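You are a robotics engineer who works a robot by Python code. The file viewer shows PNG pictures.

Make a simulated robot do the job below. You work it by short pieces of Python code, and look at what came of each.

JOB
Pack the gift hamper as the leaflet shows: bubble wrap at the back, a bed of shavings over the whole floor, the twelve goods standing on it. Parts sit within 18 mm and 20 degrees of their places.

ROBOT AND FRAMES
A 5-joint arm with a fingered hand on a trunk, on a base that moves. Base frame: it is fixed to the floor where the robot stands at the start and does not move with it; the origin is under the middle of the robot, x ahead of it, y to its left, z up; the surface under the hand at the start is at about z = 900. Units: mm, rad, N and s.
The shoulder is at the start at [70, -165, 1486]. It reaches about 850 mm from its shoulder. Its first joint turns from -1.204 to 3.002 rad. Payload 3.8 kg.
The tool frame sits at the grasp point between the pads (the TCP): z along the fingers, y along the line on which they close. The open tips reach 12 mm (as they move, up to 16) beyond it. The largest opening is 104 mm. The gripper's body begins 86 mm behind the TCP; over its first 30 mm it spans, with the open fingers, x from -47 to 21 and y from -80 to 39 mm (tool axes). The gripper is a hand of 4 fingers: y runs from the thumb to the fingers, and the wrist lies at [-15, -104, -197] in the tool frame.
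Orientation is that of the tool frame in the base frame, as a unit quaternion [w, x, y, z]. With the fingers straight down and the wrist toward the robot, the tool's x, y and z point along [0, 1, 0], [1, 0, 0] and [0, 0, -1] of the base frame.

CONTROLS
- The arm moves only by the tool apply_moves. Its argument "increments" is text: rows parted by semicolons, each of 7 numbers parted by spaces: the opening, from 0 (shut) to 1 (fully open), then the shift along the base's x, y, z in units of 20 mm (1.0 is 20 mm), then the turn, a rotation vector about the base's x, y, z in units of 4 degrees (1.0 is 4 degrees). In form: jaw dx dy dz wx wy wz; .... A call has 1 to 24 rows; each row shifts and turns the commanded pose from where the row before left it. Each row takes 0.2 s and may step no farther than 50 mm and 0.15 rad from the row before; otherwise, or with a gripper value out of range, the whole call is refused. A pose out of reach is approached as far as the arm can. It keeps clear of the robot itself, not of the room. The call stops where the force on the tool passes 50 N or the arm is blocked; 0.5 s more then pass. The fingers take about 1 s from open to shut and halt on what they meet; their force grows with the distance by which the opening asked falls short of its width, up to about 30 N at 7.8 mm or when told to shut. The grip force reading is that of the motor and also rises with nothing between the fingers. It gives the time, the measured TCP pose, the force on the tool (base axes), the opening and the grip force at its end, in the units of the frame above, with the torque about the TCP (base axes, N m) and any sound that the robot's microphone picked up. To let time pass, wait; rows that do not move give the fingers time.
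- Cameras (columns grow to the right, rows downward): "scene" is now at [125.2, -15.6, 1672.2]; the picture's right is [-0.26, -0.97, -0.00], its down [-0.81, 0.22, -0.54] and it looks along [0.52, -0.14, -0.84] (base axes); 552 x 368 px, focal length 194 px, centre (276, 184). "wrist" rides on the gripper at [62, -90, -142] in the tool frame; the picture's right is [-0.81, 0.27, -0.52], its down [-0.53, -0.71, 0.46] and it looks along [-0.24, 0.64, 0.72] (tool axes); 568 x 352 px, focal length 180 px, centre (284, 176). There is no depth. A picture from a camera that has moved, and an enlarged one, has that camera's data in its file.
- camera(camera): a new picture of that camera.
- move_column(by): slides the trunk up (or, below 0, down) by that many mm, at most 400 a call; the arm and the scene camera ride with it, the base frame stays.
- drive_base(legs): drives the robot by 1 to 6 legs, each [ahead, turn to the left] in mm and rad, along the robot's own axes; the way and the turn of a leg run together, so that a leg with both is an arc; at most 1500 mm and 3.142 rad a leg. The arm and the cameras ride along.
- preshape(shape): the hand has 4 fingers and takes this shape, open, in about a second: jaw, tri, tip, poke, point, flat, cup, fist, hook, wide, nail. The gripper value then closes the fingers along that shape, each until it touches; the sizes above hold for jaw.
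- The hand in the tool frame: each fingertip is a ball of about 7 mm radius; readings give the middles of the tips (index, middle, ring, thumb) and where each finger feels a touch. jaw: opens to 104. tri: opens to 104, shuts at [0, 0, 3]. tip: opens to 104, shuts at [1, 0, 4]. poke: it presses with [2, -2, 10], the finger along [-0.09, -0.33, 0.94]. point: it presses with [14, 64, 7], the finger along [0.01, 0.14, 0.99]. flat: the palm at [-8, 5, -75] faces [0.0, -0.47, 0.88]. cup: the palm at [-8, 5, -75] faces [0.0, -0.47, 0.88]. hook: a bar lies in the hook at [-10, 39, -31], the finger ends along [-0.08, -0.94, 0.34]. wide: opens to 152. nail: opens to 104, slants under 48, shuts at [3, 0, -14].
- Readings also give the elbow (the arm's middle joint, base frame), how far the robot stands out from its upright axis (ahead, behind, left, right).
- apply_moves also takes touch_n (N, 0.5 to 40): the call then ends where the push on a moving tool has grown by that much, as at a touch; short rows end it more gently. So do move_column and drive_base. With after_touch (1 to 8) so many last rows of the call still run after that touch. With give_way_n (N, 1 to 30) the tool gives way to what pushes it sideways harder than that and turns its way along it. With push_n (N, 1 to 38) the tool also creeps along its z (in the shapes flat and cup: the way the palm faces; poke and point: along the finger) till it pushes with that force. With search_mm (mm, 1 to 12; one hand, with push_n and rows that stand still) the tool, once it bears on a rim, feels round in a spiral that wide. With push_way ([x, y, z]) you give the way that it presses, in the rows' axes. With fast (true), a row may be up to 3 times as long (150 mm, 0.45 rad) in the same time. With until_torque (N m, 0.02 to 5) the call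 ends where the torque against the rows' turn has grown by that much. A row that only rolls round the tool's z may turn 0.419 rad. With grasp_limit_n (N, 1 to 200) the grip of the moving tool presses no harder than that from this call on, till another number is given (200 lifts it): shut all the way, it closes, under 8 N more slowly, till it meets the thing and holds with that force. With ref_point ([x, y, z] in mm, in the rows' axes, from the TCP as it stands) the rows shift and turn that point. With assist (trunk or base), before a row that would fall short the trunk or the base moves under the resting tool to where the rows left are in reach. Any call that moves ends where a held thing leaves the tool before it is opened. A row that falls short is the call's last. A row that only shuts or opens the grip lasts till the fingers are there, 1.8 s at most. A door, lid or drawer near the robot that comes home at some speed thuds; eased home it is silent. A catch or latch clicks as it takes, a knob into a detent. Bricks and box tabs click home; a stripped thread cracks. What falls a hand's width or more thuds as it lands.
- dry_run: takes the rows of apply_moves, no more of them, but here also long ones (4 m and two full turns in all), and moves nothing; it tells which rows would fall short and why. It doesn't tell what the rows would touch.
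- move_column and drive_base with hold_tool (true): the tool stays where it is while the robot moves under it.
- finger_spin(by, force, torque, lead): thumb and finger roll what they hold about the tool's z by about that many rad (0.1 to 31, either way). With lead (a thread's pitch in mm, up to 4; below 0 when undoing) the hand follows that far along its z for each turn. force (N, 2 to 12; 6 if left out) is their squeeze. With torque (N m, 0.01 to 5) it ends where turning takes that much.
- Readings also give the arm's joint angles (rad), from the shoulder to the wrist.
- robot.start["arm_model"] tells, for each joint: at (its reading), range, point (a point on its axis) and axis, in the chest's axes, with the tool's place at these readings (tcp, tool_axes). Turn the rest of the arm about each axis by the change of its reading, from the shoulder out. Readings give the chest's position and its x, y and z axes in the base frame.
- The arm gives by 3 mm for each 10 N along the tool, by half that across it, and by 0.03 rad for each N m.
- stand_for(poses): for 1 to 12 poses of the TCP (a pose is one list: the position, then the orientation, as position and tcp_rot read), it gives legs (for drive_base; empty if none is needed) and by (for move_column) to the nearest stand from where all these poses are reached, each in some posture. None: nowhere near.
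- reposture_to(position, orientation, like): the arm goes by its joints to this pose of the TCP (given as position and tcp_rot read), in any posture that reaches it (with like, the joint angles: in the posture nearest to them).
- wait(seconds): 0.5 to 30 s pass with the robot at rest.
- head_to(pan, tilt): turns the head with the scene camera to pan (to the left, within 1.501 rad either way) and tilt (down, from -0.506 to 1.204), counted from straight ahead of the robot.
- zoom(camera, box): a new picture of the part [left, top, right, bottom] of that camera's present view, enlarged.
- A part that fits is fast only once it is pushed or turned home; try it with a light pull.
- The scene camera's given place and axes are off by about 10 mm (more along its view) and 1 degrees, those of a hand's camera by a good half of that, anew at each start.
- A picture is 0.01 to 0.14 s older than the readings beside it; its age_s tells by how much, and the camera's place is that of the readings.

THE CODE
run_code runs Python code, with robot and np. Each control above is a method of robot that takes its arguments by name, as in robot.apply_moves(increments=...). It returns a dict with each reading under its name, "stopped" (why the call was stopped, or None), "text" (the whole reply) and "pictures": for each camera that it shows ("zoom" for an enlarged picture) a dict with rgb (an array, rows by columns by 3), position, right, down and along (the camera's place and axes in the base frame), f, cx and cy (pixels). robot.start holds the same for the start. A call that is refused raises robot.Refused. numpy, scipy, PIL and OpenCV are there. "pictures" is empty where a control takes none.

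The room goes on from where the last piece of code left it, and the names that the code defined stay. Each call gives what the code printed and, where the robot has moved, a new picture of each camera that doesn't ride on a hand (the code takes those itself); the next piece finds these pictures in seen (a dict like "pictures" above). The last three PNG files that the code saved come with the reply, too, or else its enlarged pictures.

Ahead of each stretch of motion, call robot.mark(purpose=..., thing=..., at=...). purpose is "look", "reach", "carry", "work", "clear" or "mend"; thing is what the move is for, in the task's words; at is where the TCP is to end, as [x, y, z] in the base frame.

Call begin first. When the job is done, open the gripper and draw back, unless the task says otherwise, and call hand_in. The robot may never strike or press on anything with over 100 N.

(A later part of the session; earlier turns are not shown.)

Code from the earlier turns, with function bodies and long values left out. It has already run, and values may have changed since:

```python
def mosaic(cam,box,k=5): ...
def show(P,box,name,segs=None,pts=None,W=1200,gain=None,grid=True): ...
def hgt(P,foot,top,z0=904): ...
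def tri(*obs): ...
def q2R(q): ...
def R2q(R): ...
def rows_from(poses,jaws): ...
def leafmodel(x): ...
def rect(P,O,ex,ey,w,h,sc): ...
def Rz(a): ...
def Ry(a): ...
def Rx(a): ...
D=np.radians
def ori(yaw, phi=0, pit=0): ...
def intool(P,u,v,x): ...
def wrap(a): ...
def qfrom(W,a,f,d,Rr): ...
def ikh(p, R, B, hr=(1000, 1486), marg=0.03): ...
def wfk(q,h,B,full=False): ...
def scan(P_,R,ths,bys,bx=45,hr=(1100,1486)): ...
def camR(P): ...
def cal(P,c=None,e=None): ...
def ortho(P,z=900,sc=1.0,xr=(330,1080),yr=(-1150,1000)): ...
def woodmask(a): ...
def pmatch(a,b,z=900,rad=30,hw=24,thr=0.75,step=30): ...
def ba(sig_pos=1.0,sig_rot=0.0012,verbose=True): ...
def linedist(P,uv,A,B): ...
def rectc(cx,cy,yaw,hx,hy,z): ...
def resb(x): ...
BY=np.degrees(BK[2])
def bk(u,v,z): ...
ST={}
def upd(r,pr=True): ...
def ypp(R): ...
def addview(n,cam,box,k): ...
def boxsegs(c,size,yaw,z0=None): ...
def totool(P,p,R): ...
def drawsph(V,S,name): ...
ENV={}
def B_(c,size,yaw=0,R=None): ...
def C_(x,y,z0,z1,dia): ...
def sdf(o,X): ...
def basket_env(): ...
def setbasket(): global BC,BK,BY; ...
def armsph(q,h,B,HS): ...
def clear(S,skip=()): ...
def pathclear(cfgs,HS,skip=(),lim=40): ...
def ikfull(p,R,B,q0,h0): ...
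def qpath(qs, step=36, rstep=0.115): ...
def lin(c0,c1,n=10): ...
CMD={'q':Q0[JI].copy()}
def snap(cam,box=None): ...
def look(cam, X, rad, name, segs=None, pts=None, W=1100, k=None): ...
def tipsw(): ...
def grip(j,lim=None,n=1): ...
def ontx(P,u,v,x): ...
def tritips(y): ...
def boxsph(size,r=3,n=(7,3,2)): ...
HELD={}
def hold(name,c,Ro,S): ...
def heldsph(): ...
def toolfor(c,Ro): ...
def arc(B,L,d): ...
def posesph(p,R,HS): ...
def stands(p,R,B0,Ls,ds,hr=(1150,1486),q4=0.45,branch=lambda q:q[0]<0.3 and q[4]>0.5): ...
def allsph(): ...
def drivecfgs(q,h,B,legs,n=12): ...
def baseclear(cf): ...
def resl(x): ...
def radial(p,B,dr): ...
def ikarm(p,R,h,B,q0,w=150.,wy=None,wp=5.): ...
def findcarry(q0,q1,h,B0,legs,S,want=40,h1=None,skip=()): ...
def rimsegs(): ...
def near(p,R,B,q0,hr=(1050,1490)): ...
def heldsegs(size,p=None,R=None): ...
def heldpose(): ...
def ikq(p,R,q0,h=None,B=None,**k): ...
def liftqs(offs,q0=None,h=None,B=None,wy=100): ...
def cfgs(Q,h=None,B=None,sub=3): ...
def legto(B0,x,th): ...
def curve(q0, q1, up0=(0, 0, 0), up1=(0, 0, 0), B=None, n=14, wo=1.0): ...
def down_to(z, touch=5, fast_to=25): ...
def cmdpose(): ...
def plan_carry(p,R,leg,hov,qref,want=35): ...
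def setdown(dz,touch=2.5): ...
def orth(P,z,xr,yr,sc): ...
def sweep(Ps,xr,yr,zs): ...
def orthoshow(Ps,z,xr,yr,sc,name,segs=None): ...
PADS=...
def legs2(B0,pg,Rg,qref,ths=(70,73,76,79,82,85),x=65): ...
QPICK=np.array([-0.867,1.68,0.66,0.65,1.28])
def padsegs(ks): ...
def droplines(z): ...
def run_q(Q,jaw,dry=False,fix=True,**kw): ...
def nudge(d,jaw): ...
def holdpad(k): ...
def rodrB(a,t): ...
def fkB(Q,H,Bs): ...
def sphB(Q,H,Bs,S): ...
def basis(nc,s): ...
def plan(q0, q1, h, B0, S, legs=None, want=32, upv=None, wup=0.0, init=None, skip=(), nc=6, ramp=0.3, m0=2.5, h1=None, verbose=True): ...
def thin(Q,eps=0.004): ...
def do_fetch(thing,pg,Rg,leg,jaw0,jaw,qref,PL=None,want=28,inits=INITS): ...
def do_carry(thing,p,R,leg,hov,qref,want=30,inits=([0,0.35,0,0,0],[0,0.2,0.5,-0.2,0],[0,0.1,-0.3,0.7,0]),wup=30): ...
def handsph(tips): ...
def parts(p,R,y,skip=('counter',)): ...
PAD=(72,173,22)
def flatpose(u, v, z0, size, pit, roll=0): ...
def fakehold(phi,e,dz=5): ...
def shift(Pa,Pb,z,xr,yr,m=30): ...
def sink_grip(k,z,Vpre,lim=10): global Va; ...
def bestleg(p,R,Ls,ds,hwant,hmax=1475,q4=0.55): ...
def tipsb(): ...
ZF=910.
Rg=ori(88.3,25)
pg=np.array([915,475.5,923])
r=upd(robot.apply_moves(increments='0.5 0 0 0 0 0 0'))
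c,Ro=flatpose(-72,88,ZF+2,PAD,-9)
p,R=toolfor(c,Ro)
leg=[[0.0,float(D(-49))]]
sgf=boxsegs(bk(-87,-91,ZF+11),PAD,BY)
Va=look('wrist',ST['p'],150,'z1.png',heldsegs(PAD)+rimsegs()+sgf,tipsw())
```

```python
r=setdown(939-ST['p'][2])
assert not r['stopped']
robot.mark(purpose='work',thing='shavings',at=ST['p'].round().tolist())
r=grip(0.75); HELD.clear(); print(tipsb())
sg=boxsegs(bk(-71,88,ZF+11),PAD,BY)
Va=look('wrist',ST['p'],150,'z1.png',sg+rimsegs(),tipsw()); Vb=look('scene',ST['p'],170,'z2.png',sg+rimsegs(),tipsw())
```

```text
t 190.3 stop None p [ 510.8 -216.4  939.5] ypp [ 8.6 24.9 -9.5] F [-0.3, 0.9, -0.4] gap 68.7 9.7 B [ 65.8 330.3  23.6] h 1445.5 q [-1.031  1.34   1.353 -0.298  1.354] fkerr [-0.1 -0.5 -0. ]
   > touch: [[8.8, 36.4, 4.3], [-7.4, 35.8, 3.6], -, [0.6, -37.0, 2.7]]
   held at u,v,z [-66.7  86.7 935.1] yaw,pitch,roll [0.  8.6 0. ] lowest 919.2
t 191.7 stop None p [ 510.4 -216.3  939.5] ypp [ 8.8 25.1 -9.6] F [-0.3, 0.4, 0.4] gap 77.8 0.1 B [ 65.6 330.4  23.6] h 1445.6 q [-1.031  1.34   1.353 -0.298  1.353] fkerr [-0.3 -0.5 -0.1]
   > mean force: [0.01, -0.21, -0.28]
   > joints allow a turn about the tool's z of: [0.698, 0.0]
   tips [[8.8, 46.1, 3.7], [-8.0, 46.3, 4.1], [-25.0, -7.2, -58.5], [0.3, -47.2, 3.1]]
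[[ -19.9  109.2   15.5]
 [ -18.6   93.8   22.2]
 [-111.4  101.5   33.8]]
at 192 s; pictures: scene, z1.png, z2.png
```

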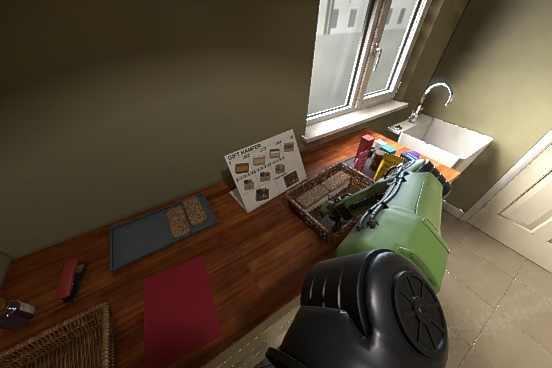

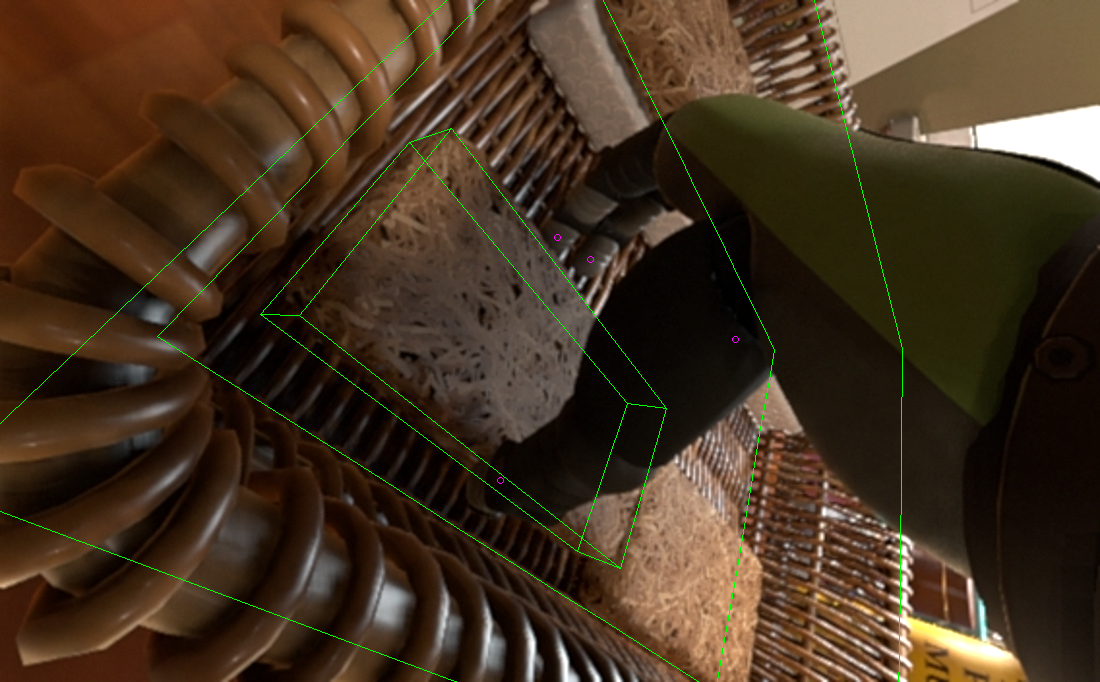

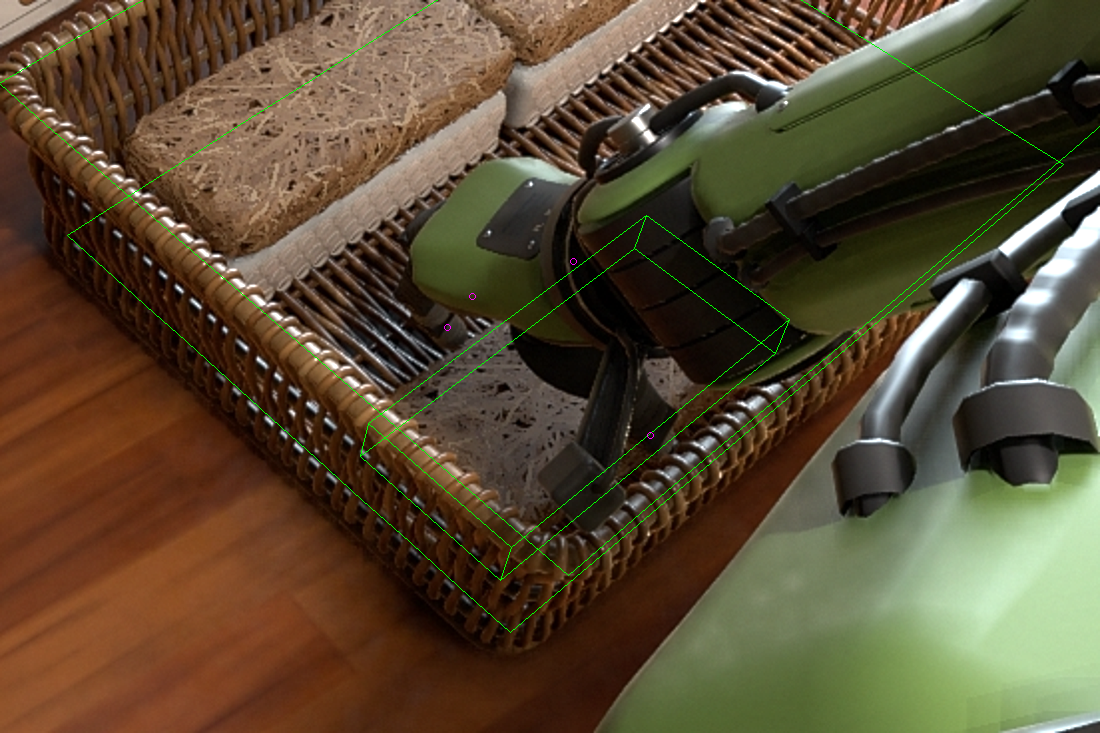

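```python
r=upd(robot.apply_moves(increments='0.64 0 0 0 0 0 0;0.53 0 0 0 0 0 0;0.42 0 0 0 0 0 0')); print(tipsb())
sg=boxsegs(bk(-85,88,ZF+11),PAD,BY)+sgf
Va=look('wrist',ST['p'],150,'z1.png',sg+rimsegs(),tipsw()); Vb=look('scene',ST['p'],170,'z2.png',sg+rimsegs(),tipsw())
```

```text
t 193.7 stop None p [ 510.4 -216.3  939.6] ypp [ 8.8 25.1 -9.6] F [-0.1, -0.9, 0.7] gap 42.5 0.1 B [ 65.7 330.4  23.6] h 1445.6 q [-1.033  1.342  1.354 -0.298  1.354] fkerr [-0.4 -0.7 -0.2]
   > mean force: [0.33, 0.04, -0.11]
   > joints allow a turn about the tool's z of: [0.698, 0.0]
[[-37.9 109.3  18.2]
 [-35.8  92.9  25.2]
 [-94.7 101.4  31.7]]
at 194 s; pictures: scene, z1.png, z2.png
```

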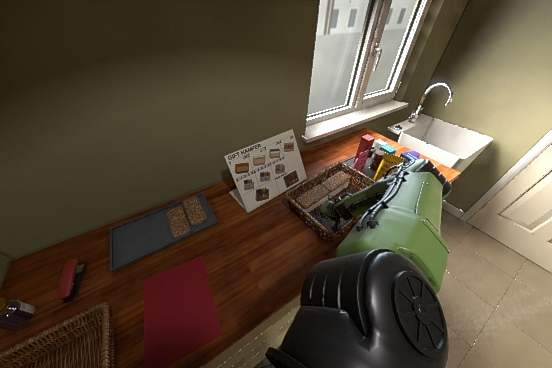

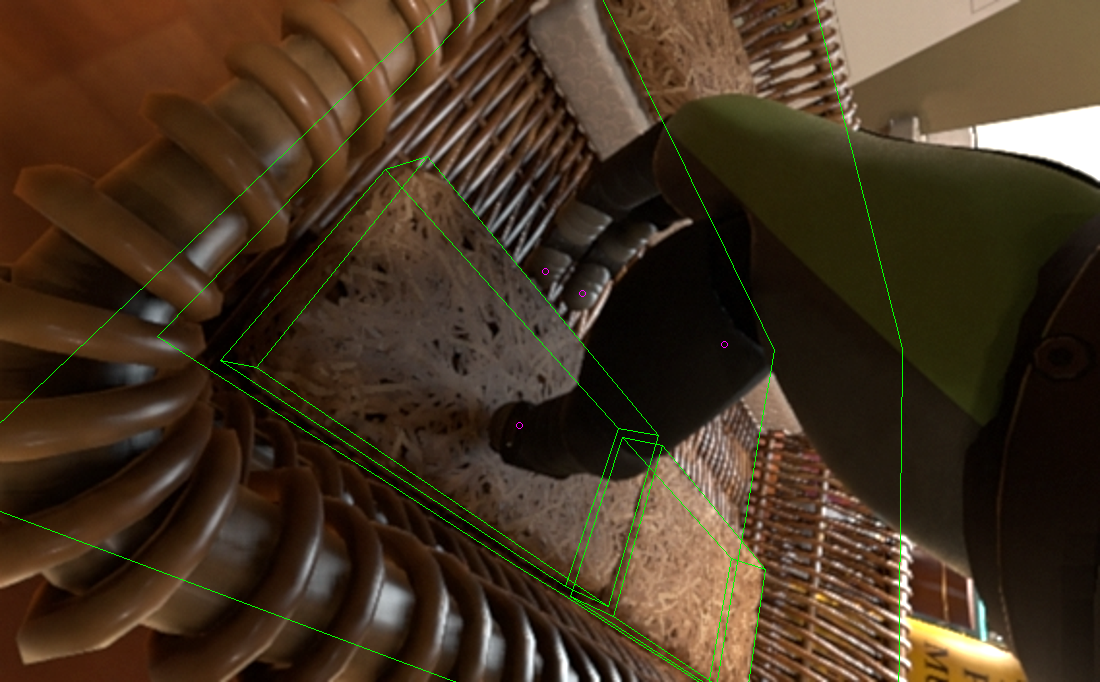

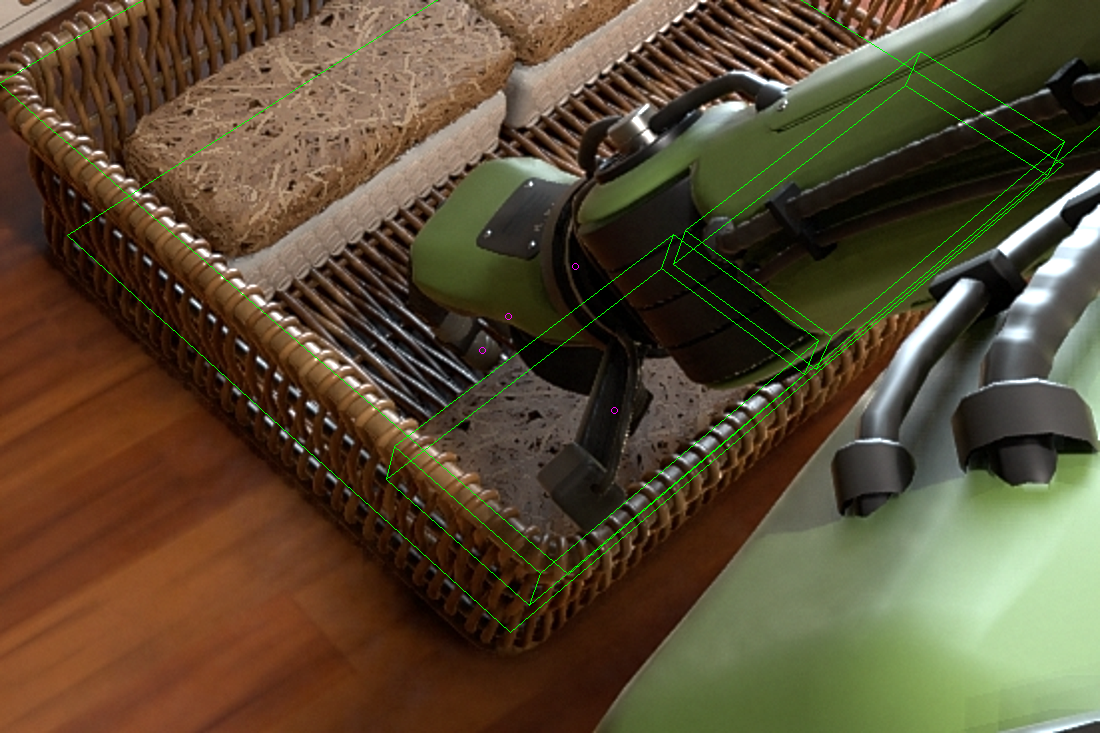

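```python
ENV['f2']=[B_(bk(-85,88,ZF+11),PAD,BY)]
SEGS=boxsegs(bk(83,85,960),PAD,BY)+boxsegs(bk(82,-95,960),PAD,BY)+boxsegs(bk(-87,-91,ZF+11),PAD,BY)+boxsegs(bk(-85,88,ZF+11),PAD,BY)
PADS['B2']=([912,381,917.5],-0.9)
Rg=ori(89,24); pg=np.array([900,402,923])
leg=[[0.0,float(D(66)-ST['B'][2])]]; print(near(pg,Rg,arc(ST['B'],*leg[0]),QPICK))
robot.mark(purpose='clear',thing='shavings',at=(ST['p']+[0,0,130]).round().tolist())
Vk=do_fetch('shavings',pg,Rg,leg,0.5,0.8,QPICK)
r=upd(robot.move_column(by=float(975-ST['p'][2])))
Va=look('wrist',[890,370,925],110,'z1.png',padsegs(['C2','B2'])+droplines(928),tipsw()); print(tipsw())
Vb=look('scene',bk(0,0,930),230,'z2.png',SEGS+rimsegs())
```

```text
(array([-0.83 ,  1.727,  0.843,  0.663,  1.159]), np.float64(1215.070632137602))
   plan cost 4268 viol 0.6 qc [-0.813  1.535  0.806  0.673  1.125] of 58 {'basket': (21.1, 0), 'floor': (11.2, 0), 'counter': (21.2, 0), 'f2': (1.9, 0)} tilt 14.496416444136335 zmax 1154.0
   plan cost 5897 viol 0.7 qc [-0.922  1.746  1.258  0.034  1.547] of 58 {'basket': (21.1, 0), 'floor': (11.2, 0), 'counter': (21.2, 0), 'f2': (1.9, 0)} tilt 14.496416444136335 zmax 1154.0
   plan cost 7444 viol 0.7 qc [-0.83   1.693  0.559  0.843  1.325] of 58 {'basket': (21.1, 0), 'floor': (11.2, 0), 'counter': (21.2, 0), 'f2': (1.9, 0)} tilt 15.981579242541004 zmax 1197.0
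t 196.1 stop None p [ 663.6 -221.9 1090.5] ypp [38.  19.8  2.9] F [-0.3, -0.2, 0.0] gap 49.9 0.1 B [ 65.5 330.2  23.6] h 1445.6 q [-0.808  1.536  0.812  0.667  1.122] fkerr [-1.2 -0.6 -1.2]
   > joints allow a turn about the tool's z of: [0.0, 0.0]
t 198.6 stop None p [ 879.5  327.5 1090.5] ypp [80.4 19.7  3. ] F [0.2, -0.6, -0.4] gap 49.9 0.1 B [ 66.  330.2  66.2] h 1445.6 q [-0.808  1.534  0.81   0.668  1.122] fkerr [-0.9 -0.9 -0.7]
[-0.83   1.72   0.842  0.661  1.155] 1217.308752247304 {} {'B2': (-16.3, 'sph30', '10/10'), 'C2': (11.4, 'sph32', '10/10'), 'counter': (9.2, 'sph0', '10/10')}
t 200.0 stop None p [ 899.5  400.7 1152.7] ypp [88.9 24.  -0. ] F [-0.4, -0.2, 0.6] gap 83.4 0.1 B [ 63.6 330.7  66.2] h 1444.2 q [-0.829  1.721  0.831  0.672  1.155] fkerr [ 0.2  0.2 -0.1]
   > joints allow a turn about the tool's z of: [0.0, 0.0]
off [ -0.5  -1.3 229.7] [[8.8, 49.6, 4.0], [-10.0, 47.8, 4.0], [-24.8, -7.5, -54.9], [0.2, -50.3, 3.4]]
t 202.6 stop None p [899.8 400.1 974.5] ypp [88.8 24.2  0. ] F [0.3, -0.5, -0.4] gap 83.4 0.1 B [ 62.9 330.9  66.2] h 1268.5 q [-0.829  1.717  0.836  0.663  1.152] fkerr [ 1.4  0.3 -0.3]
[array([894.43 , 449.822, 967.254]), array([911.533, 447.671, 974.972]), array([ 899.723,  392.583, 1034.739]), array([899.988, 349.787, 971.303])]
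at 203 s; pictures: scene, z3.png, z1.png, z2.png
```

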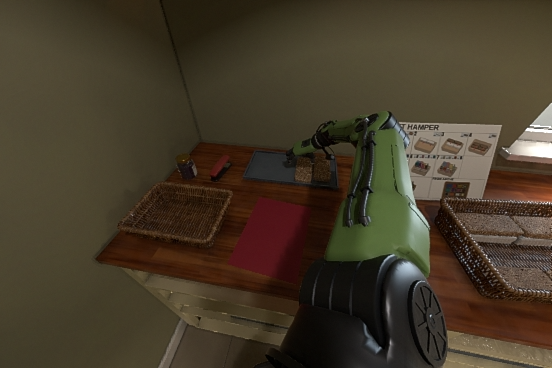

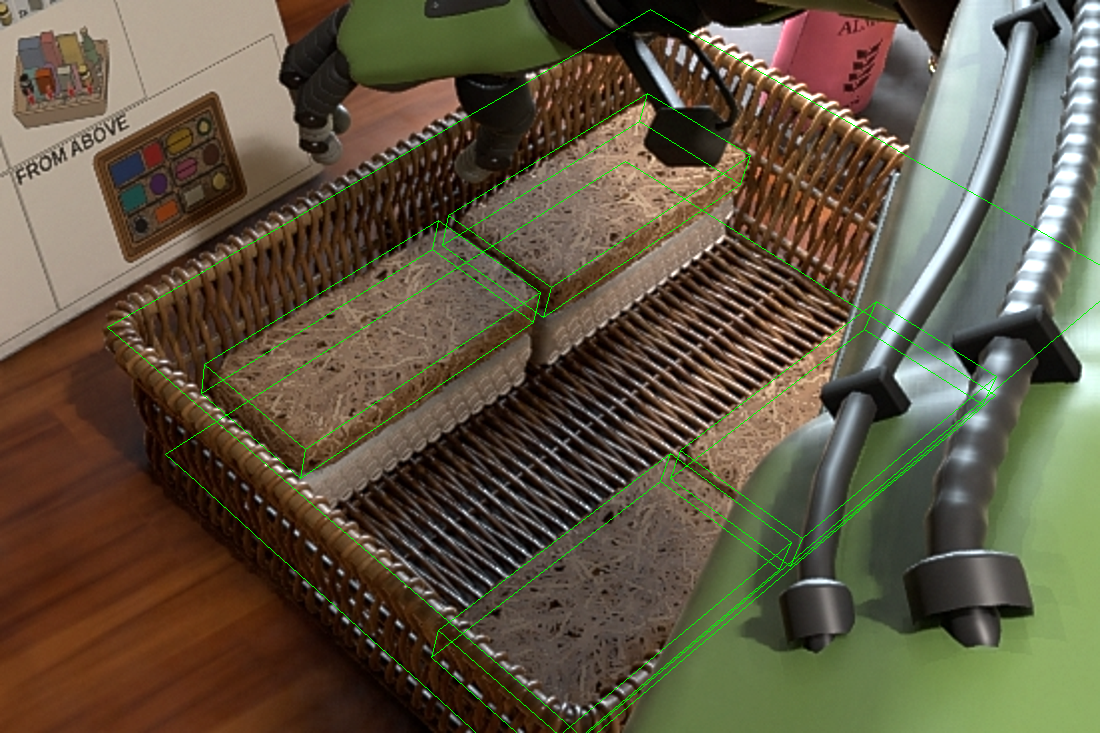

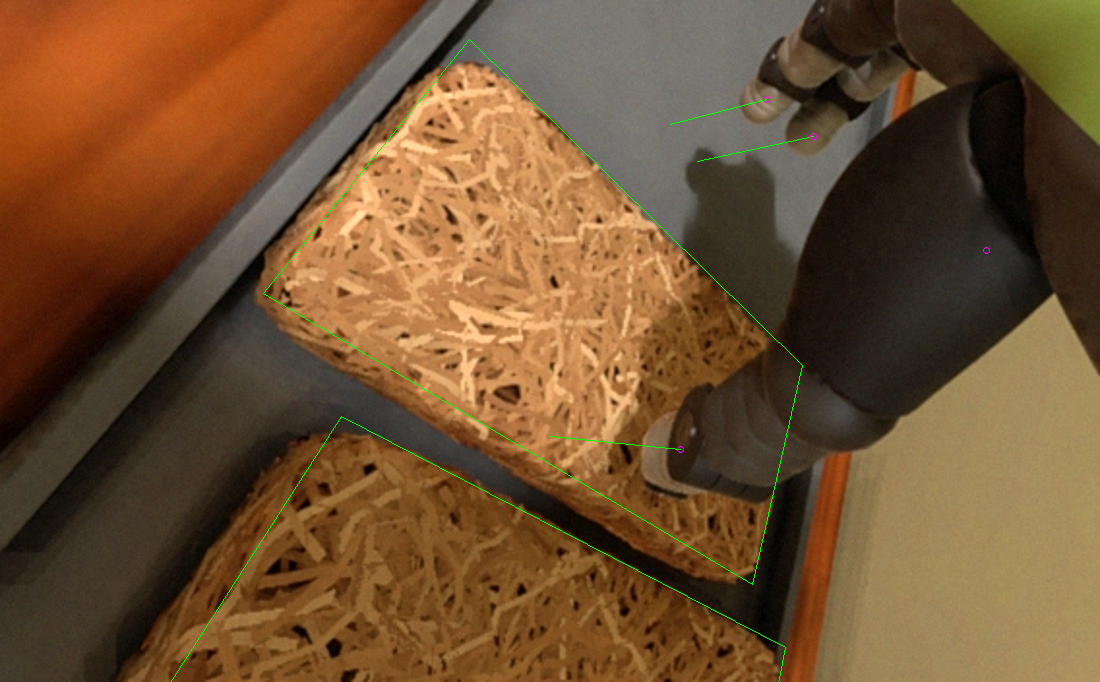

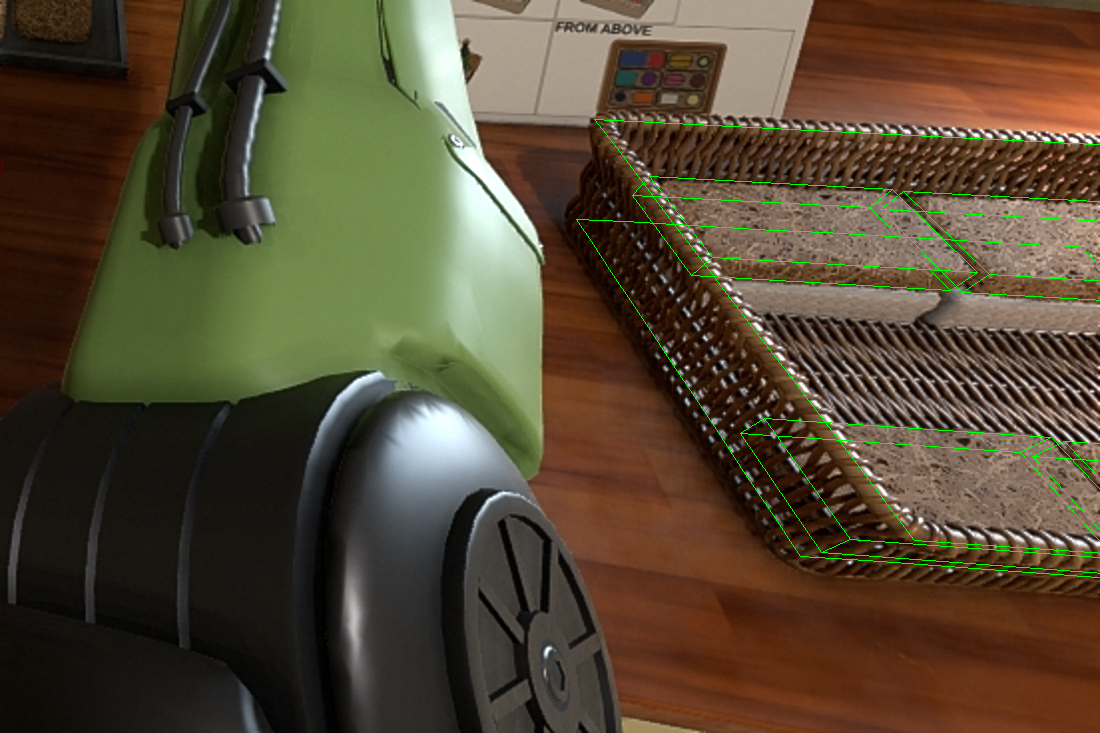

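```python
r=upd(robot.move_column(by=float(934-ST['p'][2]),touch_n=2)); print(tipsw())
assert r['stopped'] and 935<ST['p'][2]<943
CMD['q']=ST['q'].copy()
robot.mark(purpose='work',thing='shavings',at=[900,396.5,943])
p0=ST['p'].copy()
L_=liftqs([[0,0,-2],[0,7,-2],[0,15,-2],[0,15,-2],[0,15,6],[0,396.5-p0[1],6]])
r=run_q(L_,0.8,fix=False); print(tipsw(),r['fingertips'])
PADS['B2']=([912,395,917.5],-0.9)
Va=look('wrist',[890,380,925],110,'z1.png',padsegs(['C2','B2'])+droplines(928),tipsw())
```

```text
t 205.6 stop the force on the tool changed by as much as was asked; the commanded pose is now the measured one p [900.  400.4 936.5] ypp [88.9 24.1 -0.1] F [0.3, 0.4, 0.3] gap 83.5 0.1 B [ 63.3 331.4  66.2] h 1230.1 q [-0.831  1.719  0.834  0.667  1.154] fkerr [ 1.4  0.  -0.3]
   > touch: [-, -, -, [2.2, -49.6, 8.8]]
   > stopped: the force on the tool changed by as much as was asked; the commanded pose is now the measured one
[array([894.637, 450.11 , 929.169]), array([911.754, 447.966, 936.856]), array([900.039, 392.999, 996.754]), array([901.132, 350.961, 933.716])]
   wp [ 0  0 -2] 0.0 0.2 -0.3
   wp [ 0  7 -2] 0.1 0.5 -0.7
   wp [ 0 15 -2] 0.1 0.9 -1.3
   wp [ 0 15 -2] 0.1 0.9 -1.3
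   wp [ 0 15  6] 0.0 0.1 -0.1
   wp [ 0. -4.  6.] 0.1 0.7 1.0
t 207.5 stop None p [899.1 395.4 941.5] ypp [89.6 23.8  0.3] F [0.1, -0.1, 0.2] gap 84.9 0.0 B [ 65.1 331.   66.2] h 1231.8 q [-0.826  1.714  0.81   0.709  1.143] fkerr [-0.8 -0.6 -0.4]
   > joints allow a turn about the tool's z of: [0.0, 0.0]
[array([892.909, 445.068, 934.548]), array([910.105, 443.143, 942.115]), array([ 899.634,  387.587, 1001.699]), array([900.095, 345.01 , 938.403])] [[8.8, 49.6, 4.0], [-10.0, 47.8, 4.0], [-24.8, -7.5, -54.9], [0.0, -50.4, 3.1]]
at 207 s; pictures: scene, z1.png
```

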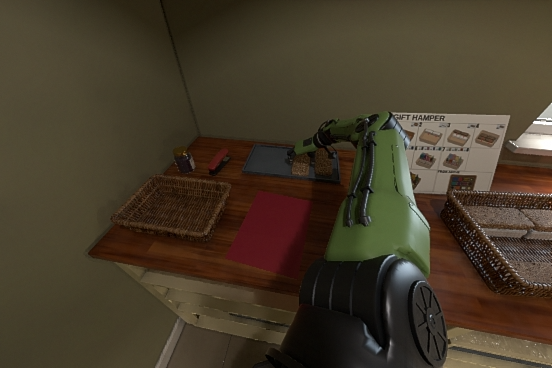

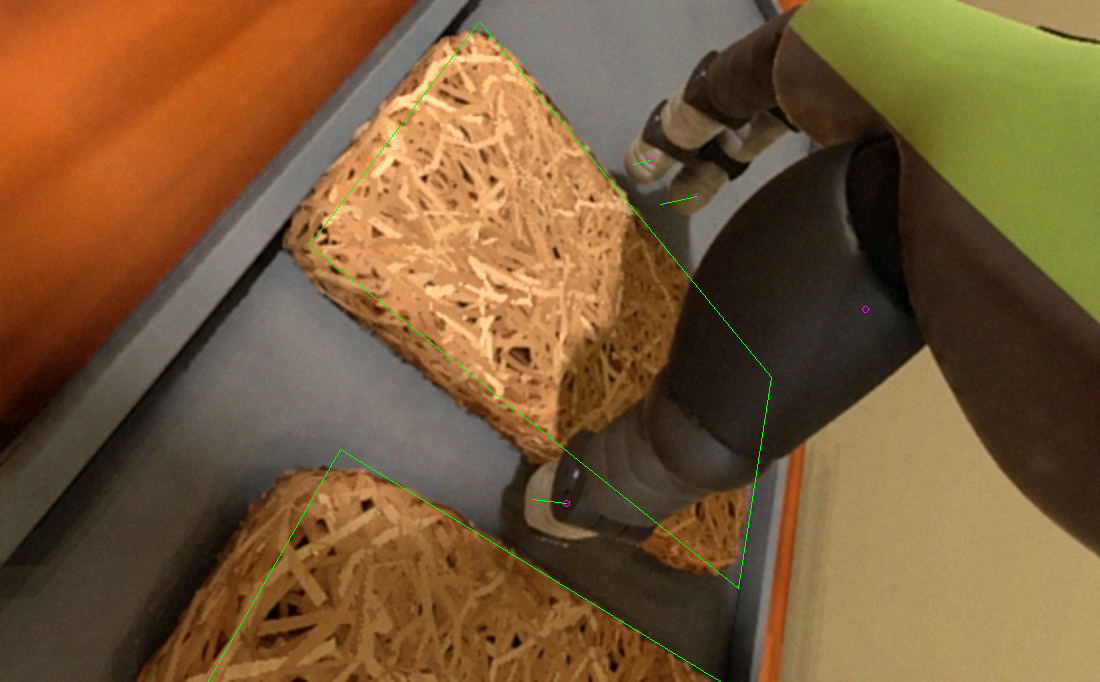

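```python
PADS['B2']=([911,395.5,916.5],-0.9)
robot.mark(purpose='reach',thing='shavings',at=[899,395,922])
sink_grip('B2',922,Va)
ENV['b1']=[B_(bk(79,-93,ZF+19.5),(70,170,39),BY)]; ENV['b2']=[B_(bk(80,86,ZF+19.5),(70,170,39),BY)]
for u,pit,z0 in ((-5,15,24),(-5,17,25),(-6,13,22)):
    print(u,pit,z0,parts(*toolfor(*flatpose(u,88,ZF+z0,PAD,pit)),46.5))
c,Ro=flatpose(-5.5,88,ZF+24,PAD,15); p,R=toolfor(c,Ro)
leg,qp=bestleg(p,R,(0,-30,-60,-90),range(-76,-30,3),1300)
```

```text
t 209.3 stop None p [899.4 395.2 923.5] ypp [89.6 23.8  0.3] F [-0.7, 0.3, 0.0] gap 85.4 0.0 B [ 64.1 330.8  66.2] h 1214.3 q [-0.827  1.712  0.812  0.705  1.141] fkerr [0.6 0.3 0.5]
shift [1.5 1. ] 0.94
t 210.8 stop None p [899.4 395.2 923.3] ypp [89.6 23.8  0.3] F [0.0, 0.7, -0.5] gap 69.9 10.1 B [ 64.2 330.9  66.2] h 1214.3 q [-0.827  1.712  0.812  0.705  1.141] fkerr [0.5 0.2 0.3]
   > mean force: [0.07, -0.09, -0.05]
   > touch: [[9.1, 35.9, 3.4], [-8.3, 34.8, 3.7], -, [-0.1, -37.9, 3.0]]
   > joints allow a turn about the tool's z of: [0.0, 0.0]
   tips [[9.4, 41.2, 3.9], [-9.4, 39.4, 3.6], [-24.2, -6.9, -59.3], [0.3, -45.3, 2.9]]
[-7.88  -2.535 10.885]
-5 15 24 {'fing': ('p2', 1.7), 'thumb': ('f2', 4.0), 'body': ('basket', 44.3), 'cam': ('basket', 23.4), 'held': ('f2', 8.6)}
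-5 17 25 {'fing': ('p2', 2.9), 'thumb': ('f2', 4.5), 'body': ('basket', 40.8), 'cam': ('basket', 21.2), 'held': ('f2', 9.1)}
-6 13 22 {'fing': ('p2', 1.4), 'thumb': ('f2', 2.6), 'body': ('basket', 46.3), 'cam': ('basket', 24.4), 'held': ('f2', 6.9)}
5.2 0 -64 [ 64. 331.] [-0.61  1.57  1.69 -0.41  1.28] 1294 0.031
5.4 -30 -61 [ 41. 314.] [-0.61  1.56  1.68 -0.45  1.31] 1297 0.032
5.51 0 -61 [ 64. 331.] [-0.55  1.37  1.6  -0.38  1.1 ] 1338 0.037
5.61 -60 -58 [ 18. 296.] [-0.63  1.56  1.67 -0.48  1.34] 1300 0.033
5.62 0 -67 [ 64. 331.] [-0.64  1.74  1.73 -0.42  1.43] 1259 0.027
at 211 s; pictures: scene, z1.png
```

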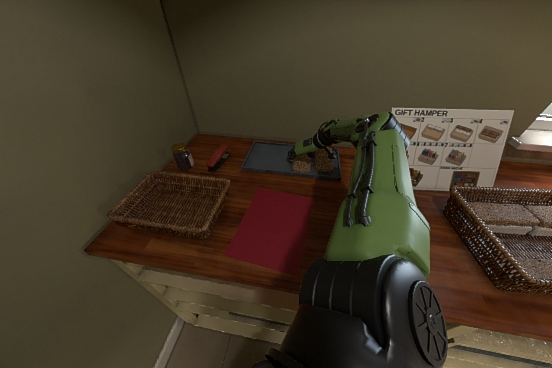

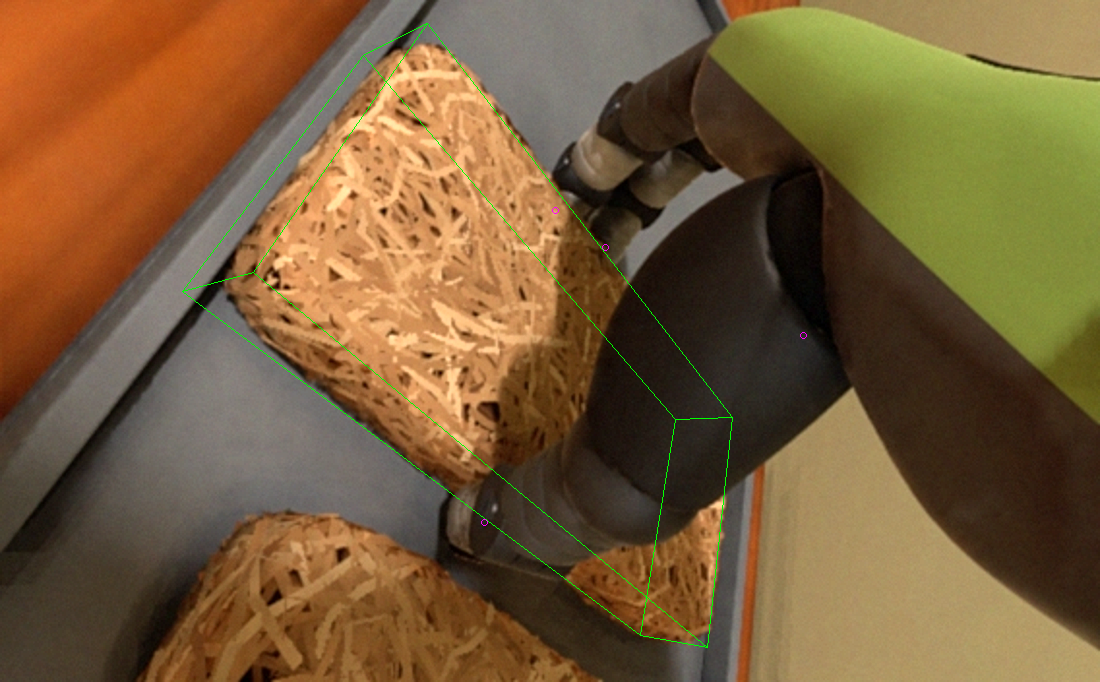

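```python
HELD['c']=HELD['c']+ST['R'].T@[1.5,0,0.5]
c,Ro=flatpose(-5,88,ZF+24,PAD,16); p,R=toolfor(c,Ro)
leg=[[0.0,float(D(-64))]]
qp=do_carry('shavings',p,R,leg,45,qp)
Va=look('wrist',ST['p'],150,'z1.png',heldsegs(PAD)+SEGS,tipsw()); Vb=look('scene',ST['p'],190,'z2.png',heldsegs(PAD)+SEGS,tipsw())
```

```text
plan cost 4520 viol 0.6 qc [-0.694  1.906  1.495  0.44   1.073] of 65 {'basket': (18.5, 56)} tilt 16.001927641630303 zmax 1062.0
   plan cost 5634 viol 0.4 qc [-0.639  1.937  1.088  0.948  1.187] of 65 {} tilt 16.001927641630303 zmax 1150.0
   plan cost 6800 viol 0.9 qc [-0.831  1.957  0.918  1.199  1.181] of 65 {} tilt 19.15991751065463 zmax 1110.0
t 212.8 stop None p [ 899.5  395.  1047. ] ypp [89.6 23.7  0.3] F [0.5, -0.1, -0.4] gap 69.5 9.5 B [ 64.7 330.7  66.2] h 1339.3 q [-0.827  1.71   0.812  0.707  1.141] fkerr [ 0.8  0.8 -0.2]
   > touch: [[9.1, 34.9, 3.4], [-8.2, 35.0, 2.9], -, [-0.2, -38.5, 2.6]]
t 215.2 stop None p [ 710.6  604.9 1057.6] ypp [114.8  20.9   5.4] F [-0.4, 0.3, 0.0] gap 69.4 10.2 B [ 64.5 331.3  66.2] h 1338.4 q [-0.696  1.906  1.497  0.431  1.072] fkerr [ 0.3 -0.1 -1.2]
   > touch: [[9.0, 34.4, 3.8], [-8.2, 35.1, 2.8], -, [0.0, -39.1, 2.5]]
   > joints allow a turn about the tool's z of: [0.0, 0.0]
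t 218.5 stop None p [ 591.3 -131.8 1058.4] ypp [50.6 20.9  5.6] F [-0.4, -0.3, -0.1] gap 69.6 9.4 B [ 64.5 331.3   2. ] h 1338.4 q [-0.693  1.904  1.496  0.436  1.07 ] fkerr [-0.7 -1.  -1.3]
   > touch: [[9.0, 34.4, 3.5], [-8.8, 34.9, 4.3], -, [0.0, -39.2, 2.7]]
[-0.579  1.535  1.694 -0.414  1.249] 1293.0491855426758 {'basket': (17.8, 'sph105', '17/27')}
t 220.7 stop None p [ 565.8 -214.1 1006.8] ypp [-2.8 22.7 17.8] F [0.2, -0.1, -1.3] gap 69.7 10.1 B [ 64.1 331.    2. ] h 1338.1 q [-0.579  1.536  1.695 -0.421  1.251] fkerr [-0.1  0.3 -0.1]
   > touch: [[9.2, 35.0, 3.5], [-9.1, 34.9, 3.7], -, [0.7, -39.3, 3.1]]
   > joints allow a turn about the tool's z of: [0.0, 0.0]
   held at u,v,z [  -9.7   87.4 1000. ] yaw,pitch,roll [ -0.3 -16.1   0.1] lowest 980.1
target [ 565.93  -213.507  961.24 ] off [-0.1 -0.6 45.6]
at 221 s; pictures: scene, z1.png, z2.png
```

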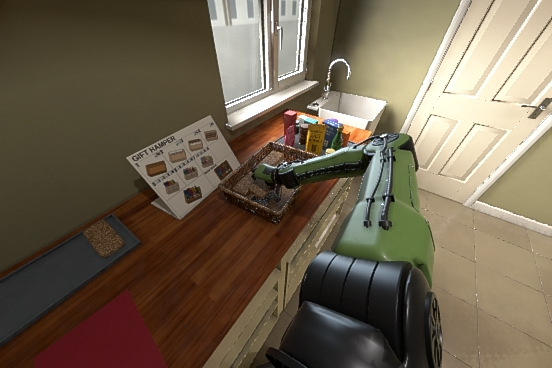

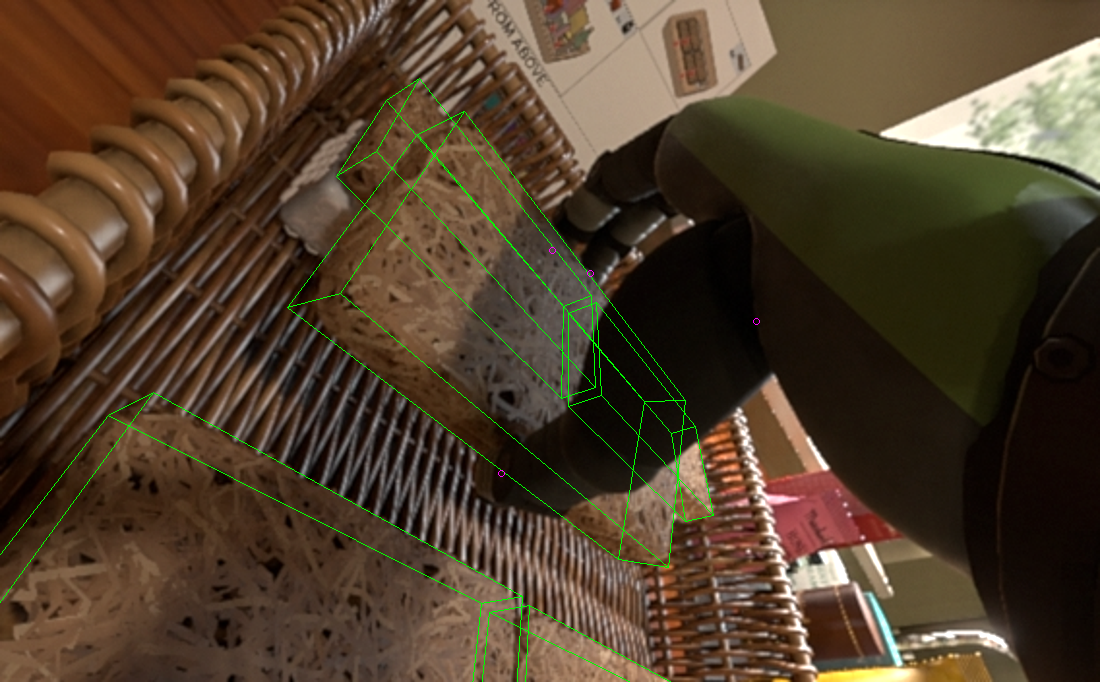

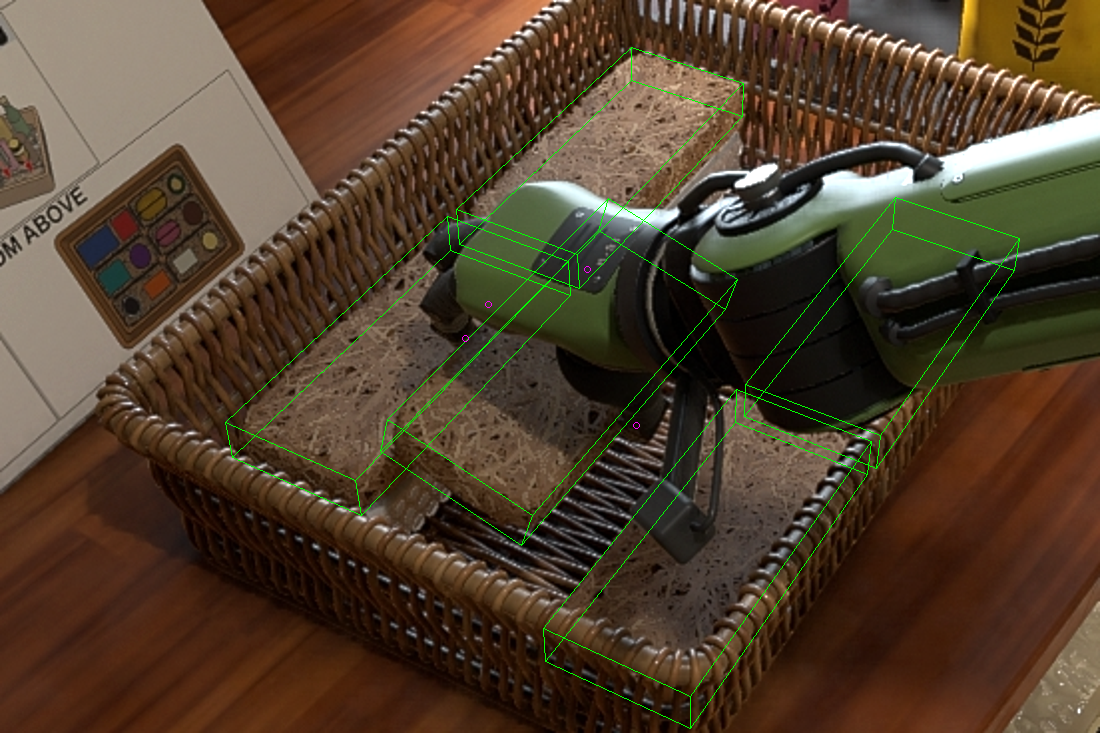

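```python
M4=addview('M4','scene',[270,95,380,175],6)
r=setdown(-48,2); print(tipsb())
if ST['p'][2]<p[2]+6:
    robot.mark(purpose='clear',thing='shavings',at=(ST['p']+[0,0,100]).round().tolist())
    r=grip(0.76); HELD.clear()
sg=boxsegs(bk(-5,87,ZF+11),PAD,BY)
Va=look('wrist',ST['p'],150,'z1.png',sg+SEGS,tipsw()); Vb=look('scene',ST['p'],170,'z2.png',sg+SEGS,tipsw())
show(cal(M4),[0,0,660,480],'z3.png');
```

```text
t 224.2 stop None p [ 564.7 -214.1  959.4] ypp [-2.6 22.6 17.9] F [-0.4, -0.6, -0.6] gap 69.6 10.5 B [ 62.9 329.7   2. ] h 1291.6 q [-0.576  1.529  1.695 -0.417  1.243] fkerr [0.4 0.7 0.2]
   > touch: [[9.2, 35.0, 3.8], [-9.0, 35.3, 3.7], -, [0.4, -39.7, 3.6]]
   held at u,v,z [-10.7  87.5 952.6] yaw,pitch,roll [ -0.1 -16.2   0.1] lowest 932.6
[[ 29.3 107.5  53.3]
 [ 27.9  90.2  60.9]
 [-52.7  99.8  33.9]]
t 226.1 stop None p [ 564.2 -214.3  957.4] ypp [-2.6 22.6 17.9] F [-0.6, -0.5, -0.5] gap 79.1 0.1 B [ 64.  331.4   2. ] h 1291.0 q [-0.576  1.529  1.695 -0.417  1.244] fkerr [-1.2 -1.3 -1.2]
   > mean force: [-0.13, 0.06, -0.14]
   > joints allow a turn about the tool's z of: [0.0, 0.0]
   tips [[9.6, 47.6, 3.9], [-8.7, 47.5, 4.3], [-24.6, -7.1, -55.6], [-0.3, -48.0, 3.0]]
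at 226 s; pictures: scene, z1.png, z2.png, z3.png
```

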